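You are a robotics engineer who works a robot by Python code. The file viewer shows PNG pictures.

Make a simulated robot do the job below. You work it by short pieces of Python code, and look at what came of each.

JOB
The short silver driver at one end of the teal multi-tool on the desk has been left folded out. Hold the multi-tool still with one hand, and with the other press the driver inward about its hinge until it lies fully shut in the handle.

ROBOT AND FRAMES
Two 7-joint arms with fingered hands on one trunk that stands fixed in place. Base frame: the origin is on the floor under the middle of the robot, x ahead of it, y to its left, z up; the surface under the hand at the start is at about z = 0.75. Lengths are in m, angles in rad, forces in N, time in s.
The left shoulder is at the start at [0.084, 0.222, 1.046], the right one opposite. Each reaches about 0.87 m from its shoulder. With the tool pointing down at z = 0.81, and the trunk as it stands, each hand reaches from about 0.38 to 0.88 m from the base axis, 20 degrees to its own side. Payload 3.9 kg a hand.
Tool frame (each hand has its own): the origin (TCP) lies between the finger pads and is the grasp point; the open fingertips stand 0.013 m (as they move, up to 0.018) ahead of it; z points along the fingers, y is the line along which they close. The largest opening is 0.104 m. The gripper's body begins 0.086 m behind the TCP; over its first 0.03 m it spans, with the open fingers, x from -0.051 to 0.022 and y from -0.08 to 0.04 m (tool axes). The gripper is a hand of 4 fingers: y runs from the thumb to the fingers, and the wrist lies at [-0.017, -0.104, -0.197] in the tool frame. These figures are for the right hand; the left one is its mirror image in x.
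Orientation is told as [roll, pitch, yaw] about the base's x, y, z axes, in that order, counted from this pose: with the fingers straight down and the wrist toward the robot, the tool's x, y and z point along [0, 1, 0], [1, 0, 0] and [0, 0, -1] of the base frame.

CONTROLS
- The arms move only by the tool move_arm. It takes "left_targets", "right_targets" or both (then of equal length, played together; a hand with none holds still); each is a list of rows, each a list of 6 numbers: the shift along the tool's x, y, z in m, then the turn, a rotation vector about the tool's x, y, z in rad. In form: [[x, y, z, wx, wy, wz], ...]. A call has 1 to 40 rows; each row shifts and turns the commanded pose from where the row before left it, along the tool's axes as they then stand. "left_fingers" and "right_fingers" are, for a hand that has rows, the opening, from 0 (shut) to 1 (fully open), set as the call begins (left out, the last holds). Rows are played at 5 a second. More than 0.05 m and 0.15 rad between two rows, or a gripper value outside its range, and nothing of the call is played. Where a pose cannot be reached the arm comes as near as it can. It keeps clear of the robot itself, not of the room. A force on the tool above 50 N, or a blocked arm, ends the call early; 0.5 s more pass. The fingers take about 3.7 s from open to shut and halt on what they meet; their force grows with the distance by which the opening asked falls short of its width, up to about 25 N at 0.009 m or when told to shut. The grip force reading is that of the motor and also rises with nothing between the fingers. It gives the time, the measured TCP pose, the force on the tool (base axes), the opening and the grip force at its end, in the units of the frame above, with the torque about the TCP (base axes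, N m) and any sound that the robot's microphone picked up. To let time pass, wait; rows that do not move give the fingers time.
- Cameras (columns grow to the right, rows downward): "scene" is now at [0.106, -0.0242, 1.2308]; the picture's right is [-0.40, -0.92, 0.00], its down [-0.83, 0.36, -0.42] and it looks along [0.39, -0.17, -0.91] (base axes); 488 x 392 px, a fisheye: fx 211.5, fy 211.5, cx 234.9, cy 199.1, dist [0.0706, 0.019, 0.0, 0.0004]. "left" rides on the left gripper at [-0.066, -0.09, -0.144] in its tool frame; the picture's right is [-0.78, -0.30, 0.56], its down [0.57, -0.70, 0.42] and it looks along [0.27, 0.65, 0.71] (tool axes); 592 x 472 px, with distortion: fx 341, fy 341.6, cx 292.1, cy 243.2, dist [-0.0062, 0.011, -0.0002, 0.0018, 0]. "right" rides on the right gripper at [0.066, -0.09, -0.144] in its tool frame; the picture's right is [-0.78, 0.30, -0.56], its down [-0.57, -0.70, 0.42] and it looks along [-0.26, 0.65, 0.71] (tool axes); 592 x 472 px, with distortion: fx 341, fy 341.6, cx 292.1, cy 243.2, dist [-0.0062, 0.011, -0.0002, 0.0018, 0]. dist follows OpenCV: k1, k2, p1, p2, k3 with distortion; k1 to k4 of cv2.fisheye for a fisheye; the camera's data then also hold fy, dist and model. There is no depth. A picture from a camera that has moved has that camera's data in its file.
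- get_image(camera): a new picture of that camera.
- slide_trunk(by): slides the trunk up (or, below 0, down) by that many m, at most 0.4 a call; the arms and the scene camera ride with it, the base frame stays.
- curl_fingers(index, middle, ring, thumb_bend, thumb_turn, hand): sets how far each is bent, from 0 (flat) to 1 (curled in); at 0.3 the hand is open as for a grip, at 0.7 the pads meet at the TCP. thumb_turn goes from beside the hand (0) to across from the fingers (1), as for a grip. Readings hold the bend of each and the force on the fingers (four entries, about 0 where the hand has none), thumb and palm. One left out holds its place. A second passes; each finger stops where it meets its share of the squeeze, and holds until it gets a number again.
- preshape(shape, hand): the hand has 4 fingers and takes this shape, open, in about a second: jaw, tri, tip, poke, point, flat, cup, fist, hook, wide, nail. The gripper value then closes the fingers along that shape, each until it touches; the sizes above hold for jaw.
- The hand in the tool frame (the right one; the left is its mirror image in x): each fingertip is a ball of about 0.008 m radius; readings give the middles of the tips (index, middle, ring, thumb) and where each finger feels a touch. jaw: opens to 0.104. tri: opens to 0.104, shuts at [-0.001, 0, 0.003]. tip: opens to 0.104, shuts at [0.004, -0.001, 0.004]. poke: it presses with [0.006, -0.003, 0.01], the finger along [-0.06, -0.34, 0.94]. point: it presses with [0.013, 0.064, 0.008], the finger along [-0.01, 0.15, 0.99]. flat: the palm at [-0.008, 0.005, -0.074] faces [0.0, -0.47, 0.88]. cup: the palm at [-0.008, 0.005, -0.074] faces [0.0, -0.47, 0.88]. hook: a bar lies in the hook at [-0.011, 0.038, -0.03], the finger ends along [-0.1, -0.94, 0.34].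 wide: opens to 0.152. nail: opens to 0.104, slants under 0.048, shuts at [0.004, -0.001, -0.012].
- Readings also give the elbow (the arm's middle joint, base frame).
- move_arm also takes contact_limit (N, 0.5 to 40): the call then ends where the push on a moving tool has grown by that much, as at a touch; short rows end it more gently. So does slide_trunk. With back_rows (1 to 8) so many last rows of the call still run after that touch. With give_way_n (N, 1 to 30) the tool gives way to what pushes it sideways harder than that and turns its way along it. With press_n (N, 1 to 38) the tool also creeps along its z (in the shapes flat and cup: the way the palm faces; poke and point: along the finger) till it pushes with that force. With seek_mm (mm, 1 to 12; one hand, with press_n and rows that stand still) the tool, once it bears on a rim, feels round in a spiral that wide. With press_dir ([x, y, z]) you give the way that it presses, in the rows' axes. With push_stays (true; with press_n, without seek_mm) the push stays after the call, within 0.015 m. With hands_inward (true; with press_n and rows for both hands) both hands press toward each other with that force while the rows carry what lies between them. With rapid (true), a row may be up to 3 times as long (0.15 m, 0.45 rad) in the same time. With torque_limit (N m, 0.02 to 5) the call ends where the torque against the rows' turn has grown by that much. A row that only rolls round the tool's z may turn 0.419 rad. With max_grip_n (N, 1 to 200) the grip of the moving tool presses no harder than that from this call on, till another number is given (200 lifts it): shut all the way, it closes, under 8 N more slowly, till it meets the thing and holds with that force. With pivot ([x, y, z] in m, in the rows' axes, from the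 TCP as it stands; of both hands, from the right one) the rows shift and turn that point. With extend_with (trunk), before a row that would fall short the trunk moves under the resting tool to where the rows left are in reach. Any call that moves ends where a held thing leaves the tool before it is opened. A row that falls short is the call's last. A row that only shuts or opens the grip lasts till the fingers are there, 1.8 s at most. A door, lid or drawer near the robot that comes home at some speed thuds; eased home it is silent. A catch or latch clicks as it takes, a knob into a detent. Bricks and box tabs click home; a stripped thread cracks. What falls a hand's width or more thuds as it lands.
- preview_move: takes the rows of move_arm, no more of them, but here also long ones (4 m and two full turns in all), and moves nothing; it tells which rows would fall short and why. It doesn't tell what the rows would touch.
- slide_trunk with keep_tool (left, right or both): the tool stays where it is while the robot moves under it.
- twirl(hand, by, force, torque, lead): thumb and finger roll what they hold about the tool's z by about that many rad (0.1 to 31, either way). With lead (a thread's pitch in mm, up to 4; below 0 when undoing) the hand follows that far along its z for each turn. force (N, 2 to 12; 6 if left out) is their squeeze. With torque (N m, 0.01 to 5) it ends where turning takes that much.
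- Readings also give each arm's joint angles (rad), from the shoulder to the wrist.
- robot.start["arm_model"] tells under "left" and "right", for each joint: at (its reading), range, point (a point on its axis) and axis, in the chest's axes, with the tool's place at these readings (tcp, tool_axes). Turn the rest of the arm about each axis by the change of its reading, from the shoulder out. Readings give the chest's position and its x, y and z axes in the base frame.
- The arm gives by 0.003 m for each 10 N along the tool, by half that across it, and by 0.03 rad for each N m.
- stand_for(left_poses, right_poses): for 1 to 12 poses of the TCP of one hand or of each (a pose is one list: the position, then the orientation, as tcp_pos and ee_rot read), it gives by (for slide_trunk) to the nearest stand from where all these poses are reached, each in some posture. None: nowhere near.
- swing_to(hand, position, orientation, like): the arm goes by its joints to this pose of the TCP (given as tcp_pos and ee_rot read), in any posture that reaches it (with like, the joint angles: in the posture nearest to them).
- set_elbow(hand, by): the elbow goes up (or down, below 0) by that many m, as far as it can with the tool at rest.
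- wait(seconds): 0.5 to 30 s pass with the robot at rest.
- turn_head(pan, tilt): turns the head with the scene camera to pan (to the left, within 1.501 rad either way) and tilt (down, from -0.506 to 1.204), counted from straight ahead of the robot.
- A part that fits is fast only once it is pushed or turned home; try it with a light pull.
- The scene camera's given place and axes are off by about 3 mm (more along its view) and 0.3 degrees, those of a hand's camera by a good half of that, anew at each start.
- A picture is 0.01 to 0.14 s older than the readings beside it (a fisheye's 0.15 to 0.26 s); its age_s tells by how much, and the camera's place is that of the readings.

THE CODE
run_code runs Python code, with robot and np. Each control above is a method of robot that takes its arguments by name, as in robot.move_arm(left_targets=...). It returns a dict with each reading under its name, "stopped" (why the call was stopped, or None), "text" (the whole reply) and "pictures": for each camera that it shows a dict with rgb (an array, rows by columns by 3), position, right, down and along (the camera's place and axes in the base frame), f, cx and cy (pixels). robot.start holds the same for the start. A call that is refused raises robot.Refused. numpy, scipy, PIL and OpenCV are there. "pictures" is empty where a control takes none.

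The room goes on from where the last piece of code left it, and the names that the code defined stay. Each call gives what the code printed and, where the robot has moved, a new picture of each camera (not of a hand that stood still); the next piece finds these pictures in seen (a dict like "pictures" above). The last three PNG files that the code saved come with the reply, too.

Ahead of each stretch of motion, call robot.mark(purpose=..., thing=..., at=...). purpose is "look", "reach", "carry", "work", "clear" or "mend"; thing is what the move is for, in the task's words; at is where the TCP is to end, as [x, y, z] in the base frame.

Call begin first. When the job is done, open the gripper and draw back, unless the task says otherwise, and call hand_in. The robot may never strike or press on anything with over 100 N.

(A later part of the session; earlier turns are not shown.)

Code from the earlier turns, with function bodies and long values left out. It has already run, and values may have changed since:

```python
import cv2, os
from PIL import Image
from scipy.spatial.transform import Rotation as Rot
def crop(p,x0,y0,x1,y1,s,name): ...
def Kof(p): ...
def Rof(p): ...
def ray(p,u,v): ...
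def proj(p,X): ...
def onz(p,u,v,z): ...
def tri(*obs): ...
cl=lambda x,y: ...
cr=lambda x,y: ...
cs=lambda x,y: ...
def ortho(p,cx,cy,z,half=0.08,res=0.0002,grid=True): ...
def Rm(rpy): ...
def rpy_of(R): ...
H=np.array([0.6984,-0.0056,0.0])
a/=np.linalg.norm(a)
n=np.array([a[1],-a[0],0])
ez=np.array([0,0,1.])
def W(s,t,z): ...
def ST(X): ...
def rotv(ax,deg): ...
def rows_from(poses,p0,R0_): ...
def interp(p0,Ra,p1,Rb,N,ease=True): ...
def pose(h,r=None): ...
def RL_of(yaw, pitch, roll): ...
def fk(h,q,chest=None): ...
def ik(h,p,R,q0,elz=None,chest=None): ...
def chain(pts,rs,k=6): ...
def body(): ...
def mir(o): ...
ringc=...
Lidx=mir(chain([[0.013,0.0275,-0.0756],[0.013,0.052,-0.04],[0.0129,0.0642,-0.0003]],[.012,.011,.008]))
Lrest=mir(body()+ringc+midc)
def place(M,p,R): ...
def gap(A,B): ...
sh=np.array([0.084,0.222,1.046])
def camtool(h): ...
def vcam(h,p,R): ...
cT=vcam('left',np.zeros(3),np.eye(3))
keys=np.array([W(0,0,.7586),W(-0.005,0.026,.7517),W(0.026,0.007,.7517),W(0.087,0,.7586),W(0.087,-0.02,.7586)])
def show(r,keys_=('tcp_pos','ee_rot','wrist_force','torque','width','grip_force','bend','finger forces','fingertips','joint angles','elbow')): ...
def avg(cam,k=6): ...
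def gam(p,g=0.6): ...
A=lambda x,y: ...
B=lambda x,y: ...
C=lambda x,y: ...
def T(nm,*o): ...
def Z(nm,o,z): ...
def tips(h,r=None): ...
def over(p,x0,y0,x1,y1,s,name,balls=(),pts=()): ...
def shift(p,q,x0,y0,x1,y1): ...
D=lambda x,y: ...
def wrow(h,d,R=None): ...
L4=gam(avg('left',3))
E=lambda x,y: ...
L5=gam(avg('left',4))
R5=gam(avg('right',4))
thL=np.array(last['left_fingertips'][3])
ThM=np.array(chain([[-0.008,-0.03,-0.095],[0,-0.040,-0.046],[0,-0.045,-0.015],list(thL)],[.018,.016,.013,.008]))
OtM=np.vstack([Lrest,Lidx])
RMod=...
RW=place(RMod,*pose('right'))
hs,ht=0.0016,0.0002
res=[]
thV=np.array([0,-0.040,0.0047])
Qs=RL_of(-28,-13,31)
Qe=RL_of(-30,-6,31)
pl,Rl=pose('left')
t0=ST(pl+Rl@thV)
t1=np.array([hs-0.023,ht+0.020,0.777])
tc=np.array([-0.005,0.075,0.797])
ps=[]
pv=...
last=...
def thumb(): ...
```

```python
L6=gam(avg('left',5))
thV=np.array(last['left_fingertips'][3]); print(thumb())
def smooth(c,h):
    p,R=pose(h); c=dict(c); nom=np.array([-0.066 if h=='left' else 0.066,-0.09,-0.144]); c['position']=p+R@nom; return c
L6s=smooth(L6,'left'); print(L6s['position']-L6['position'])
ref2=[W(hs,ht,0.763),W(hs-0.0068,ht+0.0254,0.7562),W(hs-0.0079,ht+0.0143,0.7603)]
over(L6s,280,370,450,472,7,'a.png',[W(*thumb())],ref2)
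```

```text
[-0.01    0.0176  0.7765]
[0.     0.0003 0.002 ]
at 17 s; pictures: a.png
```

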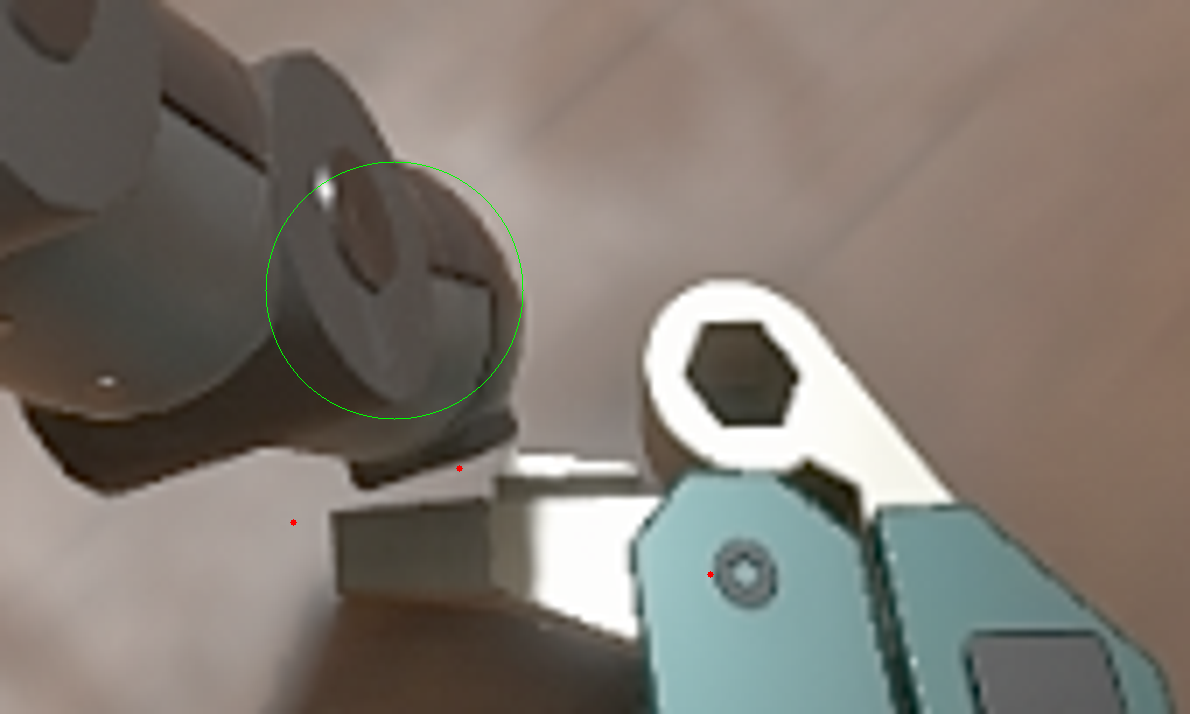

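```python
L6m=dict(L6); L6m['position']=(L6['position']+L6s['position'])/2
F=lambda x,y:(L6m,280+(x+.5)/7-.5,370+(y+.5)/7-.5)
hX=ST(Z('hinge',F(745,574),0.7628)); Z('tip back',F(330,515),0.756); Z('tip front',F(338,593),0.756); Z('tab out',F(495,457),0.760); Z('tab in',F(635,462),0.760); Z('ring left',F(645,360),0.760)
hs,ht=hX[0],hX[1]
t0=thumb(); t1=np.array([hs-0.0225,ht+0.0195,0.7645])
rl=[];prev=t0
for uh,uz in [(0.25,0.05),(0.6,0.2),(0.9,0.45),(1,0.75),(1,1)]:
    x=t0+(t1-t0)*[uh,uh,uz]; rl.append(wrow('left',W(*x)-W(*prev))); prev=x
rl+=[wrow('left',-0.001*ez)]*8+[wrow('left',0.002*ez)]
pv=robot.preview_move(left_targets=rl)['text']; print(pv)
if pv.startswith('every row'):
    robot.mark(purpose='reach',thing='short silver driver',at=[float(x) for x in W(t1[0],t1[1],0.76)-pose('left')[1]@thV])
    last=robot.move_arm(left_targets=rl,contact_limit=2.0,back_rows=1); show(last); print(thumb())
```

```text
hinge [ 0.6958 -0.0059  0.7628] st [ 0.0019 -0.0019  0.7628]
tip back [0.7167 0.0093 0.756 ] st [-0.0053  0.023   0.756 ]
tip front [0.7129 0.0121 0.756 ] st [-0.0006  0.0229  0.756 ]
tab out [ 0.711  -0.0002  0.76  ] st [-0.0066  0.012   0.76  ]
tab in [ 0.7051 -0.0067  0.76  ] st [-0.0059  0.0032  0.76  ]
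ring left [ 0.7089 -0.0119  0.76  ] st [-0.0122  0.0015  0.76  ]
every row is in reach
left fingertips at the last pose, as now bent (base frame): [[0.823, -0.053, 0.789], [0.772, 0.021, 0.81], [0.777, 0.039, 0.804], [0.726, -0.005, 0.758]]
t: 20.2
left_tcp_pos: [0.7727, -0.0189, 0.7735]
left_ee_rot: [-0.556, -0.197, -0.373]
left_wrist_force: [1.0, -0.2, -0.5]
left_torque: [-0.01, -0.03, 0.03]
left_width: 0.0994
left_grip_force: 0.0
left_shape: fingers
left_bend: [0.3, 1.0, 1.0, 0.36, 0.99]
left_finger forces: [0.0, 0.0, 0.1, 0.1, 0.0, 0.0]
left_fingertips: [[-0.0122, 0.0617, 0.0001], [0.011, -0.007, -0.0562], [0.031, -0.0101, -0.0615], [-0.0008, -0.0507, 0.0033]]
left_joint angles: [1.033, 0.208, -0.419, 0.826, 1.134, -0.834, 0.019]
left_elbow: [0.3486, 0.2187, 0.9222]
right_tcp_pos: [0.6333, 0.0371, 0.7648]
right_ee_rot: [-0.174, -0.018, 0.823]
right_wrist_force: [0.1, 0.6, -0.3]
right_torque: [0.01, -0.06, 0.02]
right_width: 0.0236
right_grip_force: 19.6
right_shape: tri
right_bend: [0.64, 0.58, 1.0, 0.6, 1.0]
right_finger forces: [11.4, 9.3, 0.0, 0.1, 19.4, 0.0]
right_fingertips: [[0.0079, 0.0147, 0.0049], [-0.0107, 0.0237, 0.0046], [-0.0299, -0.0044, -0.0653], [-0.0001, -0.0235, 0.0033]]
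right_touch: [[0.0066, 0.011, 0.0019], [-0.012, 0.0189, 0.004], -, [0.0002, -0.0178, 0.0025]]
right_joint angles: [1.384, 0.686, -1.393, 1.319, -1.857, 0.75, -2.979]
right_elbow: [0.366, -0.3118, 1.0379]
left joints allow a turn about the tool's z of: [0.175, -0.524]
a touch in row 10; it went on from row 14
trunk travel left (down, up): [-0.494, 0.446]
chest position: [0.0011, -0.0003, 1.0426]
chest axes: [[1.0, 0.0, -0.0004], [0.0, 1.0, 0.0], [0.0004, 0.0, 1.0]]
head pan, tilt: [-0.408, 1.133]
[-0.02    0.0198  0.7614]
at 20 s; pictures: scene, left
```

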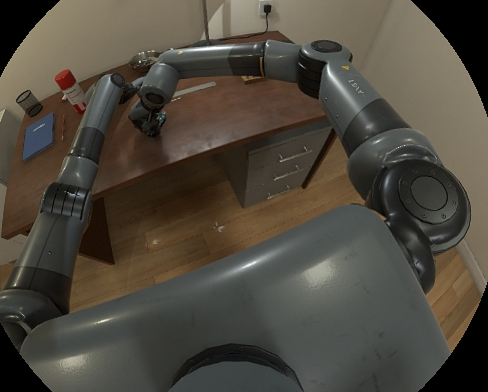

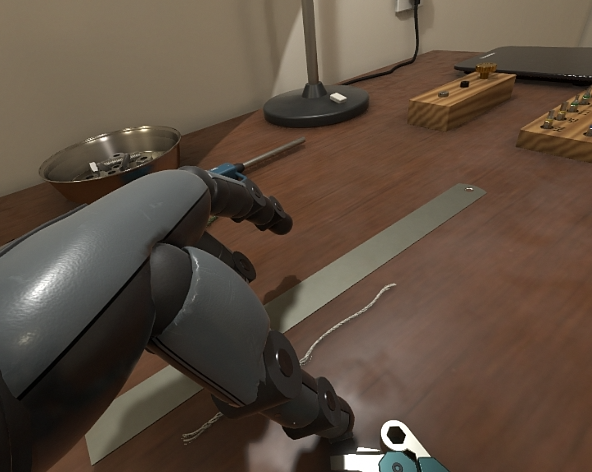

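```python
def lookL(k=4):
    c=gam(avg('left',k)); c['position']=(c['position']+smooth(c,'left')['position'])/2; return c
L7=lookL()
over(L7,280,370,450,472,7,'a.png',[W(*thumb())],[W(hs,ht,0.7628)])
Qs=pose('left')[1]; Qe=RL_of(-30,-6,31)
def arcpt(deg,r,b,z):  # deg: how far the driver is still open
    c,s_=np.cos(np.radians(deg)),np.sin(np.radians(deg))
    return np.array([hs+r*c-b*s_,ht+r*s_+b*c,z])
ThM=np.array(chain([[-0.008,-0.03,-0.095],[0,-0.041,-0.046],[0,-0.047,-0.015],list(thV)],[.018,.016,.013,.009]))
for deg,r,b,u in [(90,.021,.018,0),(60,.02,.018,.4),(30,.018,.017,.8),(0,.015,.012,1)]:
    Q=Qs@Rot.from_rotvec(Rot.from_matrix(Qs.T@Qe).as_rotvec()*u).as_matrix(); x=arcpt(deg,r,b,0.761); q=W(*x)-Q@thV; X=place(OtM,q,Q)
    print(deg,x,'reach %.3f'%np.linalg.norm(q+Q@[0.017,-0.104,-0.197]-sh),gap(place(ThM,q,Q),RW),gap(X,RW),(X[:,2]-X[:,3]).min()-0.749)
```

```text
90 [-0.0161  0.0191  0.761 ] reach 0.625 0.03991279093149179 0.012886349119766945 0.026677647679699046
60 [-0.0037  0.0244  0.761 ] reach 0.627 0.03703117811188763 0.019989349148590806 0.024433852655901256
30 [0.009  0.0218 0.761 ] reach 0.626 0.02958009740550796 0.023529266775627302 0.022057487169016565
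0 [0.0169 0.0101 0.761 ] reach 0.618 0.018227540024785355 0.01931615080648666 0.020822024334850142
at 20 s; pictures: a.png
```

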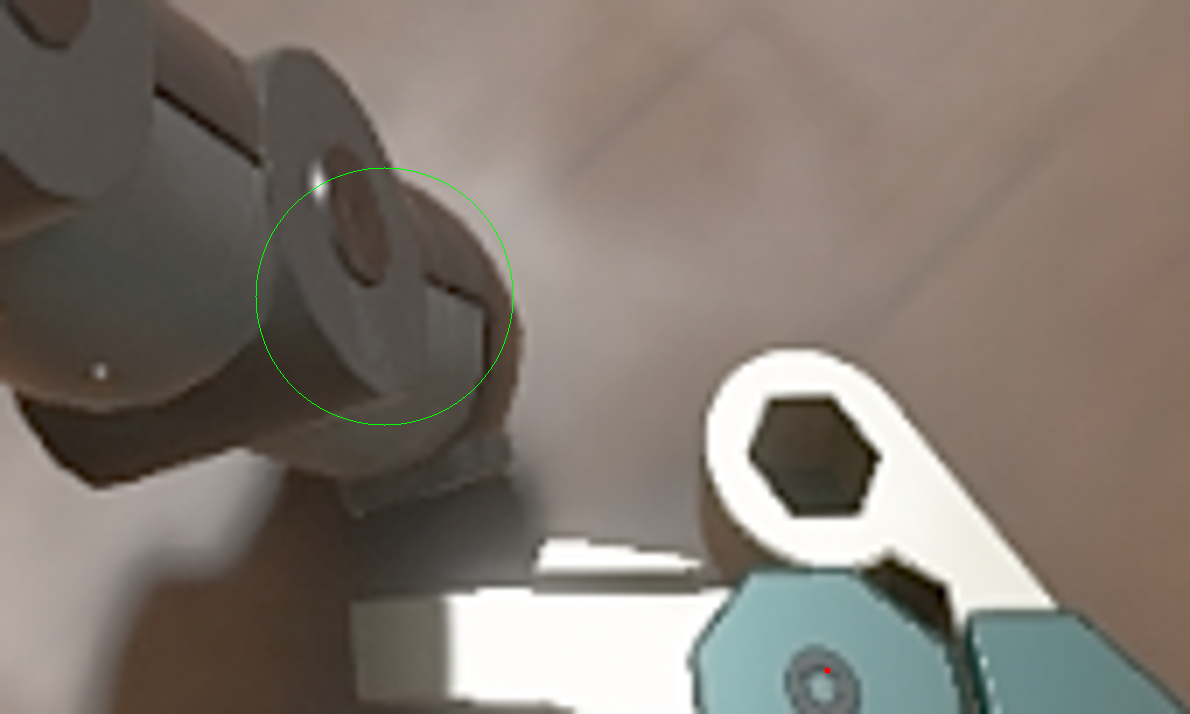

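```python
pl,Rl=pose('left'); t0=thumb(); zz=t0[2]
rv=Rot.from_matrix(Rl.T@Qe).as_rotvec()
x1=arcpt(90,.020,.017,zz)
ps=[(W(*(t0+(x1-t0)*u))-Rl@thV,Rl) for u in (0.5,1)]
degs=np.arange(84,23,-6)
for d in degs:
    u=(90-d)/66; Q=Rl@Rot.from_rotvec(rv*u).as_matrix()
    ps.append((W(*arcpt(d,0.020-0.003*u,0.017-0.001*u,zz))-Q@thV,Q))
rl=rows_from(ps,pl,Rl)
pv=robot.preview_move(left_targets=rl)['text']; print(pv)
if pv.startswith('every row'):
    robot.mark(purpose='work',thing='short silver driver',at=[float(x) for x in ps[-1][0]])
    last=robot.move_arm(left_targets=rl,contact_limit=10); show(last); print(last['stopped'],thumb(),tips('left')[3])
    L8=lookL(); over(L8,260,330,450,472,6,'a.png',[W(*thumb())],[W(hs,ht,0.7628)])
```

```text
every row is in reach
left fingertips at the last pose, as now bent (base frame): [[0.796, -0.044, 0.782], [0.754, 0.032, 0.812], [0.76, 0.05, 0.806], [0.7, 0.015, 0.763]]
t: 23.3
left_tcp_pos: [0.7469, -0.0056, 0.7684]
left_ee_rot: [-0.54, -0.089, -0.468]
left_wrist_force: [-0.1, 0.3, -0.4]
left_torque: [0.04, -0.01, -0.04]
left_width: 0.0996
left_grip_force: 0.2
left_shape: fingers
left_bend: [0.3, 1.0, 1.0, 0.37, 0.97]
left_finger forces: [0.0, 0.0, 0.0, 0.0, 0.8, 0.0]
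left_fingertips: [[-0.0122, 0.0617, 0.0001], [0.011, -0.007, -0.0562], [0.031, -0.0101, -0.0615], [-0.0017, -0.0518, 0.0031]]
left_touch: [-, -, -, [-0.0057, -0.0593, 0.0105]]
left_joint angles: [1.038, 0.241, -0.424, 0.846, 1.18, -0.997, -0.009]
left_elbow: [0.3498, 0.2269, 0.9263]
right_tcp_pos: [0.6332, 0.0369, 0.7648]
right_ee_rot: [-0.174, -0.018, 0.823]
right_wrist_force: [-0.8, 1.0, -0.1]
right_torque: [-0.04, -0.01, -0.02]
right_width: 0.0236
right_grip_force: 20.0
right_shape: tri
right_bend: [0.64, 0.59, 1.0, 0.6, 1.0]
right_finger forces: [10.9, 9.1, 0.0, 0.0, 19.8, 0.0]
right_fingertips: [[0.0079, 0.0147, 0.0049], [-0.0107, 0.0237, 0.0046], [-0.0299, -0.0044, -0.0653], [-0.0001, -0.0235, 0.0033]]
right_touch: [[0.0071, 0.0104, 0.0017], [-0.0115, 0.0179, 0.0039], -, [0.0008, -0.018, 0.0026]]
right_joint angles: [1.384, 0.686, -1.395, 1.319, -1.857, 0.752, -2.978]
right_elbow: [0.366, -0.3118, 1.0379]
left joints allow a turn about the tool's z of: [0.175, -1.047]
trunk travel left (down, up): [-0.494, 0.446]
chest position: [0.001, -0.0003, 1.0426]
chest axes: [[1.0, 0.0, -0.0003], [0.0, 1.0, 0.0], [0.0003, 0.0, 1.0]]
head pan, tilt: [-0.408, 1.133]
None [0.0108 0.0188 0.7617] [0.0116 0.0169 0.762 ]
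at 23 s; pictures: scene, left, a.png
```

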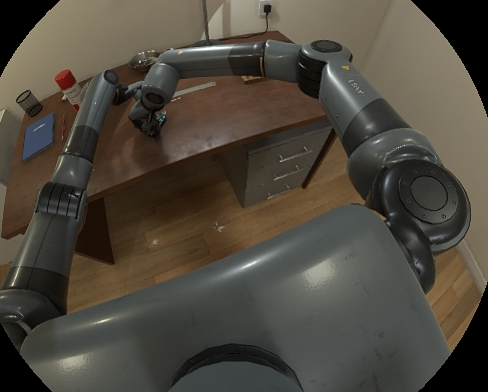

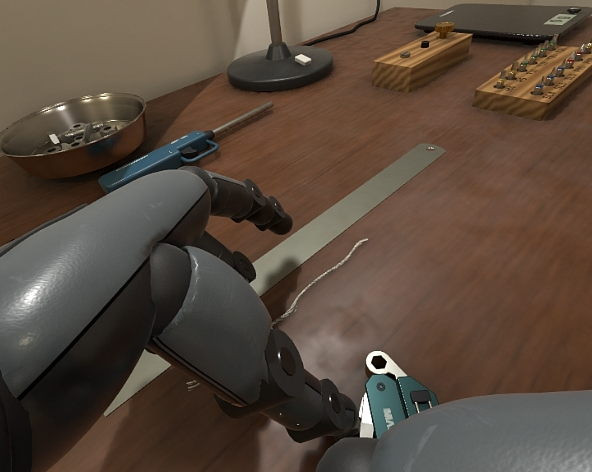

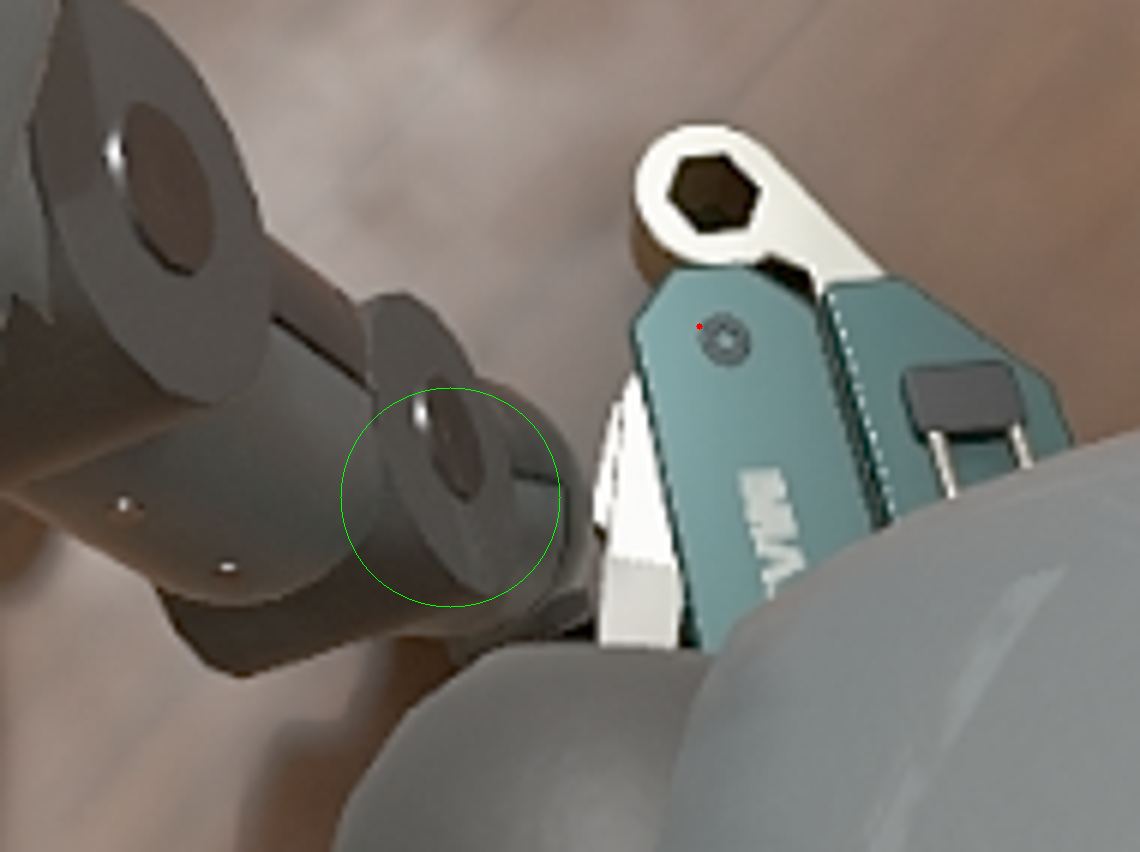

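```python
rl=[wrow('left',0.0007*a-0.002*n-0.0002*ez)]*3+[wrow('left',-0.001*n)]*8
robot.mark(purpose='work',thing='short silver driver',at=[float(x) for x in pose('left')[0]+0.002*a-0.010*n])
last=robot.move_arm(left_targets=rl,contact_limit=3.5); show(last); print(last['stopped'],thumb(),tips('left')[3])
L9=lookL(); over(L9,260,330,450,472,6,'a.png',[W(*thumb())],[W(hs,ht,0.7628)])
```

```text
t: 26.0
left_tcp_pos: [0.7391, -0.014, 0.7694]
left_ee_rot: [-0.539, -0.09, -0.473]
left_wrist_force: [0.8, 3.0, -1.2]
left_torque: [0.01, 0.0, -0.13]
left_width: 0.1021
left_grip_force: 1.1
left_shape: fingers
left_bend: [0.3, 1.0, 1.0, 0.4, 0.98]
left_finger forces: [0.0, 0.0, 0.0, 0.0, 2.2, 0.1]
left_fingertips: [[-0.0122, 0.0617, 0.0001], [0.011, -0.007, -0.0562], [0.031, -0.0101, -0.0615], [-0.0003, -0.0549, 0.0018]]
left_touch: [-, -, -, [-0.0049, -0.0577, 0.0077]]
left_joint angles: [1.0, 0.244, -0.433, 0.92, 1.15, -1.0, 0.035]
left_elbow: [0.3465, 0.2317, 0.9138]
right_tcp_pos: [0.6342, 0.0344, 0.7645]
right_ee_rot: [-0.174, -0.013, 0.813]
right_wrist_force: [-0.7, -0.9, 0.3]
right_torque: [-0.03, -0.02, -0.1]
right_width: 0.023
right_grip_force: 20.6
right_shape: tri
right_bend: [0.65, 0.6, 1.0, 0.6, 1.0]
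right_finger forces: [11.3, 9.3, 0.0, 0.0, 20.8, 0.1]
right_fingertips: [[0.0079, 0.0147, 0.0049], [-0.01, 0.0215, 0.0038], [-0.0299, -0.0044, -0.0653], [0.0009, -0.0235, 0.0026]]
right_touch: [[0.0071, 0.0113, 0.0017], [-0.0117, 0.0174, 0.0028], -, [0.0005, -0.0188, 0.0022]]
right_joint angles: [1.386, 0.686, -1.396, 1.323, -1.864, 0.756, -2.964]
right_elbow: [0.3641, -0.3097, 1.0377]
left joints allow a turn about the tool's z of: [0.349, -0.698]
trunk travel left (down, up): [-0.494, 0.446]
chest position: [0.001, -0.0003, 1.0426]
chest axes: [[1.0, 0.0, -0.0003], [0.0, 1.0, 0.0], [0.0003, 0.0, 1.0]]
head pan, tilt: [-0.408, 1.133]
heard: click
stopped in row 11 (left hand): the force on the tool changed by as much as was asked; the commanded pose now lies on the row's line, as far along as the tool got
stopped in row 11 (left hand): the force on the tool changed by as much as was asked; the commanded pose now lies on the row's line, as far along as the tool got [0.0119 0.0077 0.7626] [0.0161 0.007  0.7631]
at 26 s; pictures: scene, left, a.png
```

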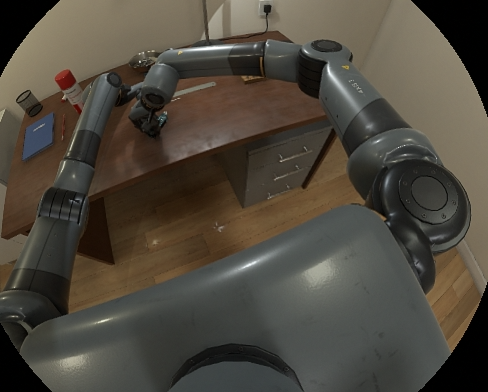

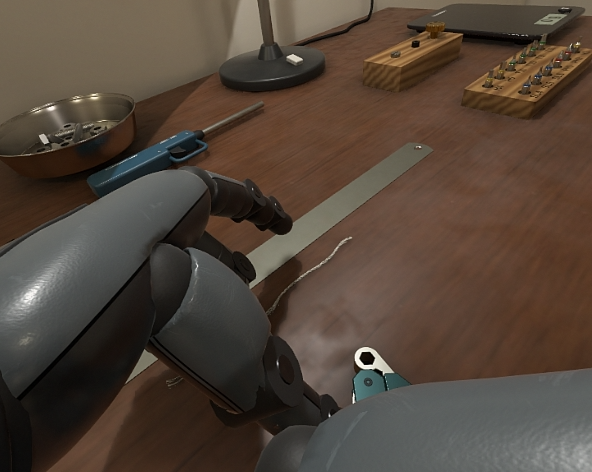

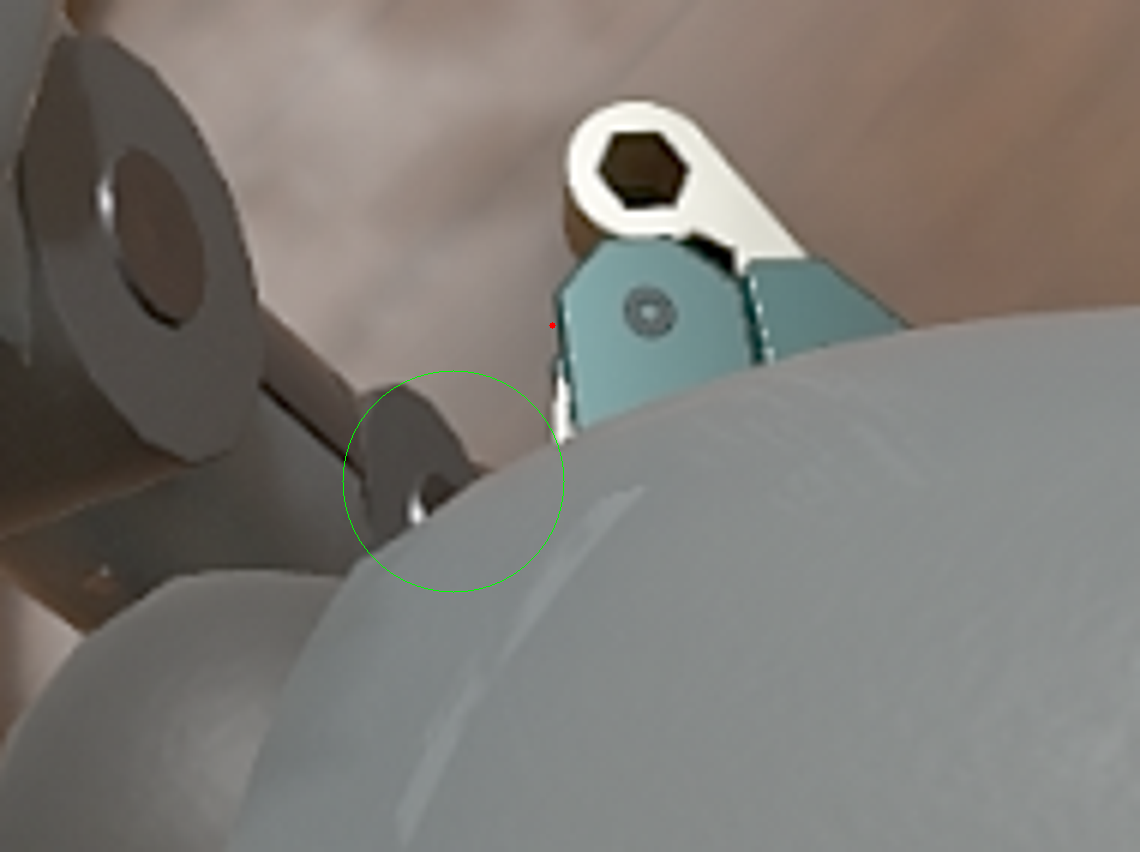

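```python
pl,Rl=pose('left'); t0=thumb(); t1=np.array([0.016,0.062,0.782]); tc=np.array([0.012,0.035,0.763])
Qb=RL_of(-28,-7,27)
ps=[]
for p_,R_ in interp(np.zeros(3),Rl,np.ones(3),Qb,7):
    u=p_[0]; x=(1-u)**2*t0+2*u*(1-u)*tc+u*u*t1; ps.append((W(*x)-R_@thV,R_))
print([round(float(gap(place(np.vstack([ThM,OtM]),*x),RW)),3) for x in ps],proj(vcam('left',*ps[-1]),keys[:3]).round().tolist())
rl=rows_from(ps,pl,Rl); pv=robot.preview_move(left_targets=rl)['text']; print(pv)
if pv.startswith('every row'):
    robot.mark(purpose='clear',thing='short silver driver',at=[float(x) for x in ps[-1][0]])
    last=robot.move_arm(left_targets=rl); show(last)
    L10=lookL(8); u,v=proj(L10,W(0.014,0.002,0.758))[0].astype(int); crop(L10,u-55,v-55,u+55,min(v+55,472),10,'a.png'); print(u,v)
```

```text
[0.022, 0.025, 0.031, 0.033, 0.035, 0.037, 0.039] [[457.0, 381.0], [401.0, 384.0], [463.0, 446.0]]
every row is in reach
left fingertips at the last pose, as now bent (base frame): [[0.819, -0.003, 0.802], [0.772, 0.07, 0.834], [0.778, 0.089, 0.829], [0.719, 0.054, 0.782]]
t: 27.8
left_tcp_pos: [0.7678, 0.0329, 0.7904]
left_ee_rot: [-0.479, -0.105, -0.429]
left_wrist_force: [0.1, -0.1, 0.5]
left_torque: [0.0, 0.0, 0.01]
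left_width: 0.0983
left_grip_force: 0.0
left_shape: fingers
left_bend: [0.3, 1.0, 1.0, 0.4, 0.98]
left_finger forces: [0.0, 0.0, 0.0, 0.0, 0.1, 0.1]
left_fingertips: [[-0.0122, 0.0617, 0.0001], [0.011, -0.007, -0.0562], [0.031, -0.0101, -0.0615], [-0.0011, -0.0498, 0.0023]]
left_joint angles: [1.072, 0.295, -0.41, 0.831, 1.155, -1.007, -0.016]
left_elbow: [0.3557, 0.2406, 0.9414]
right_tcp_pos: [0.6344, 0.0362, 0.7656]
right_ee_rot: [-0.173, -0.017, 0.817]
right_wrist_force: [0.1, 0.8, -1.1]
right_torque: [0.0, -0.06, -0.02]
right_width: 0.0232
right_grip_force: 19.3
right_shape: tri
right_bend: [0.65, 0.59, 1.0, 0.6, 1.0]
right_finger forces: [11.3, 10.5, 0.0, 0.0, 19.7, 0.0]
right_fingertips: [[0.0078, 0.0138, 0.004], [-0.0109, 0.0228, 0.005], [-0.0299, -0.0044, -0.0653], [-0.0011, -0.0241, 0.0022]]
right_touch: [[0.0069, 0.0111, 0.0022], [-0.0124, 0.0174, 0.0036], -, [-0.0011, -0.0179, 0.0023]]
right_joint angles: [1.386, 0.686, -1.395, 1.321, -1.862, 0.754, -2.969]
right_elbow: [0.3641, -0.3097, 1.0377]
left joints allow a turn about the tool's z of: [0.175, -1.222]
trunk travel left (down, up): [-0.494, 0.446]
chest position: [0.0009, -0.0003, 1.0426]
chest axes: [[1.0, 0.0001, -0.0002], [-0.0001, 1.0, 0.0], [0.0002, 0.0, 1.0]]
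head pan, tilt: [-0.408, 1.133]
459 407
at 28 s; pictures: scene, left, a.png
```

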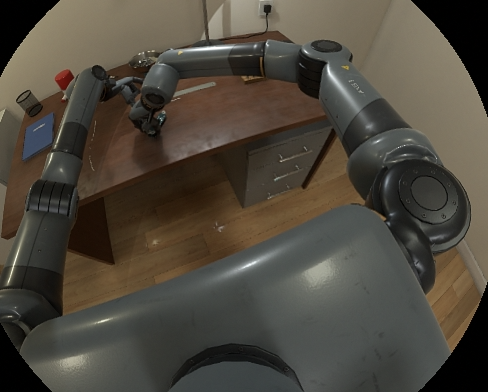

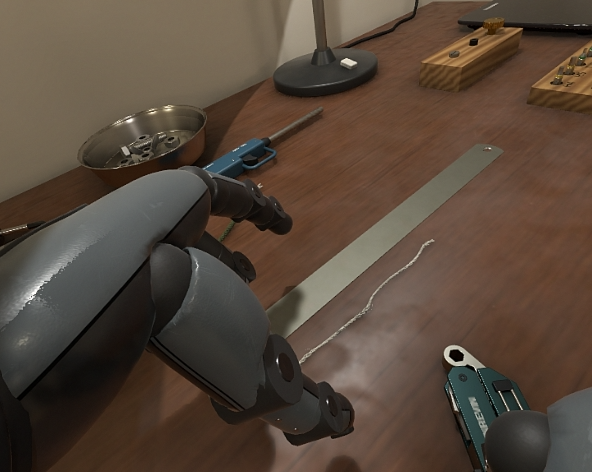

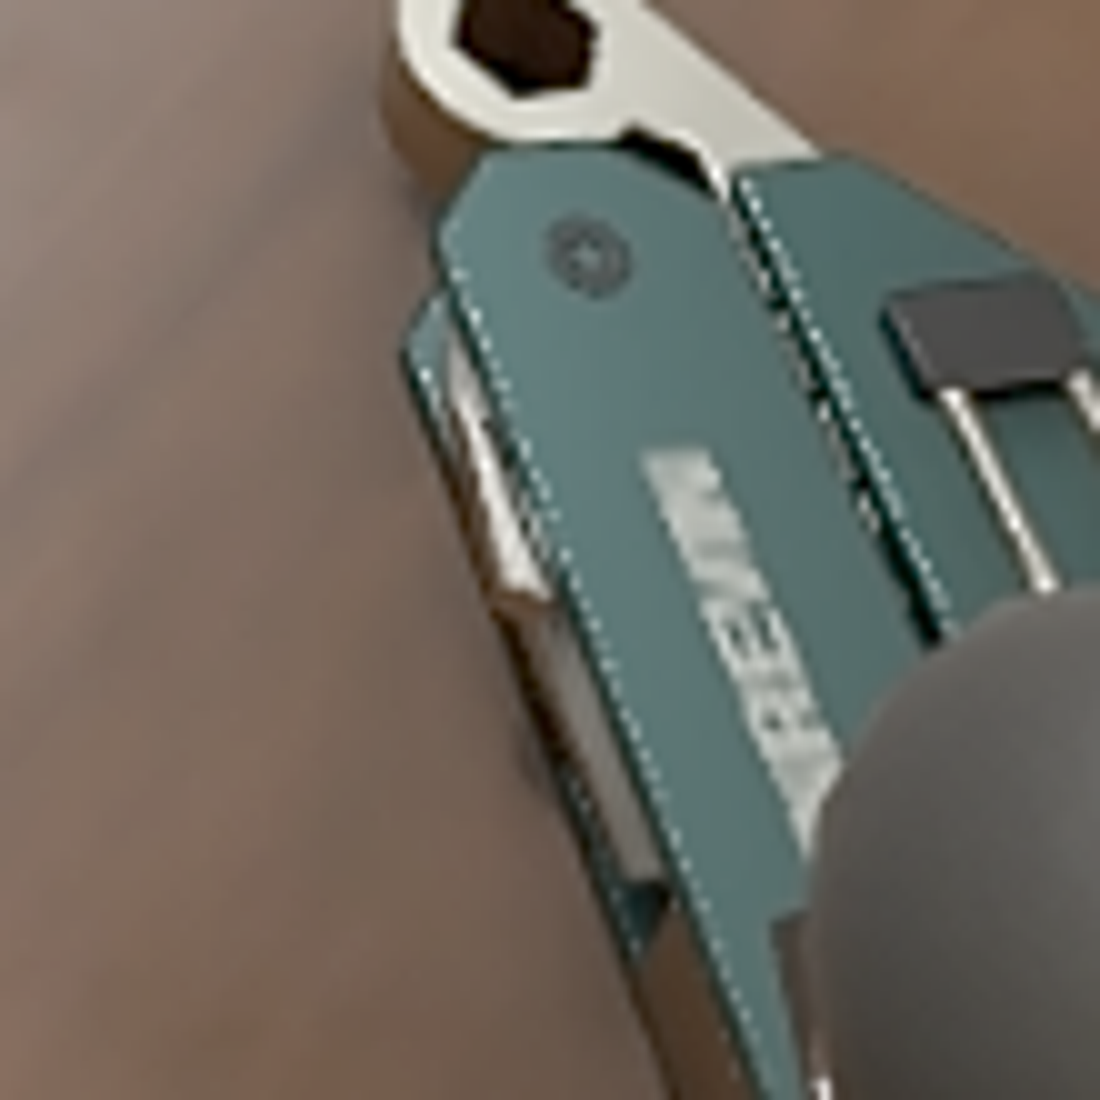

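```python
G=lambda x,y:(L10,404+(x+.5)/10-.5,352+(y+.5)/10-.5)
def st(o,z): return ST(onz(*o,z))[:2]
def frame(hp,e1,e2):
    h_=st(hp,0.7628); d=st(e2,0.7628)-st(e1,0.7628); d/=np.linalg.norm(d); M=np.array([d,[-d[1],d[0]]])
    return (lambda o,z:M@(st(o,z)-h_)),np.degrees(np.arctan2(d[1],d[0])),h_
f,an,h_=frame(G(589,257),G(455,270),G(745,1030)); print('handle turn',an,h_)
print('edge',f(G(445,270),0.7628),'low edge',f(G(410,355),0.7505),f(G(632,950),0.7505))
for nm,o,z in [('tip back',G(625,882),0.756),('shoulder',G(524,640),0.7567),('tab out',G(503,586),0.760),('tab out inner',G(550,598),0.760),('tab root',G(452,400),0.760),('tab root inner',G(462,398),0.760)]:
    x=f(o,z); print(nm,x,np.degrees(np.arctan2(x[1],x[0])))
f0,an,h_=frame(F(745,574),F(637,548),F(657,712)); print('before: handle turn',an,h_)
for nm,o,z in [('tip back',F(330,515),0.756),('tip front',F(338,593),0.756),('tab out',F(495,455),0.760),('tab out inner',F(495,476),0.760),('tab root inner',F(637,478),0.760)]:
    x=f0(o,z); print(nm,x,np.degrees(np.arctan2(x[1],x[0])))
Image.fromarray(ortho(L10,0.688,0.002,0.7565,0.025,0.00005)).save('a.png')
```

```text
handle turn 1.237655855835549 [ 0.002  -0.0033]
edge [-0.0001  0.0068] low edge [-0.0011  0.0065] [0.0264 0.0063]
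tip back [0.0251 0.007 ] 15.645320485987432
shoulder [0.015  0.0077] 27.35951198941263
tab out [0.0136 0.0087] 32.598261637544034
tab out inner [0.0143 0.0068] 25.527751415827787
tab root [0.005  0.0079] 57.69959343716618
tab root inner [0.005  0.0074] 56.274293196492955
before: handle turn 2.783773832670401 [ 0.0019 -0.0019]
tip back [-0.0059  0.0252] 103.22059960281695
tip front [-0.0013  0.0248] 93.00464998900573
tab out [-0.008   0.0143] 119.07122312622045
tab out inner [-0.0067  0.0144] 114.86682914786019
tab root inner [-0.0066  0.0055] 140.16560903448317
at 28 s; pictures: a.png
```

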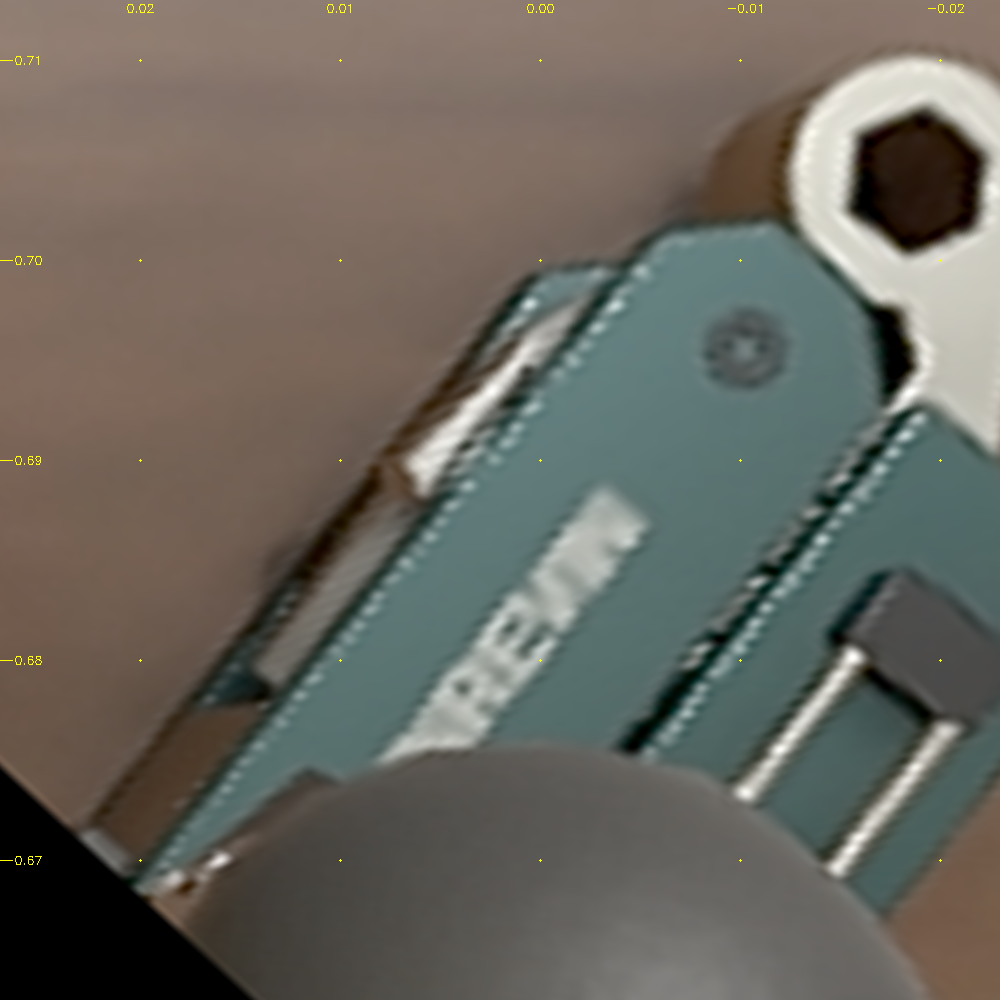

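```python
def orthoST(p,hp,z,ang,half=0.03,res=0.00006):
    h_=onz(*hp,0.7628); N=int(2*half/res); ii,jj=np.mgrid[0:N,0:N]
    s=(jj*res-half+0.005); t=(half-ii*res)
    c,s_=np.cos(np.radians(ang)),np.sin(np.radians(ang)); aa=c*a+s_*n; nn=-s_*a+c*n
    X=(h_*[1,1,0]+z*ez)+s[...,None]*aa+t[...,None]*nn
    uv=proj(p,X.reshape(-1,3)).reshape(N,N,2).astype(np.float32)
    im=np.ascontiguousarray(cv2.remap(p['rgb'],uv[...,0],uv[...,1],cv2.INTER_CUBIC))
    for tt in (0,0.0068):
        r=int((half-tt)/res)
        for c_ in range(0,N,20): cv2.line(im,(c_,r),(c_+5,r),(255,0,0),1)
    return im
ims=[orthoST(L6m,F(745,574),0.7565,91.2)[250:600],orthoST(L6m,F(745,574),0.760,91.2)[250:600],orthoST(L6m,F(745,574),0.7628,1.2)[300:950]]
Image.fromarray(np.vstack(ims)).save('a.png')
Hh=lambda c,x,y:(c,260+(x+.5)/6-.5,330+(y+.5)/6-.5)
ims=[orthoST(L10,G(589,257),0.7565,1.2)[250:600],orthoST(L10,G(589,257),0.760,1.2)[250:600],orthoST(L10,G(589,257),0.7628,1.2)[300:950]]
Image.fromarray(np.vstack(ims)).save('b.png')
ims=[orthoST(L9,Hh(L9,650,312),0.760,4)[250:800],orthoST(L8,Hh(L8,725,339),0.760,2)[200:950]]
Image.fromarray(np.vstack(ims)).save('c.png')
print([ST(c['position']) for c in (L6m,L8,L9,L10)])
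```

```text
[array([0.063 , 0.0182, 0.924 ]), array([0.0663, 0.0265, 0.9177]), array([0.0683, 0.016 , 0.9173]), array([0.074 , 0.0563, 0.938 ])]
at 28 s; pictures: a.png, b.png, c.png
```

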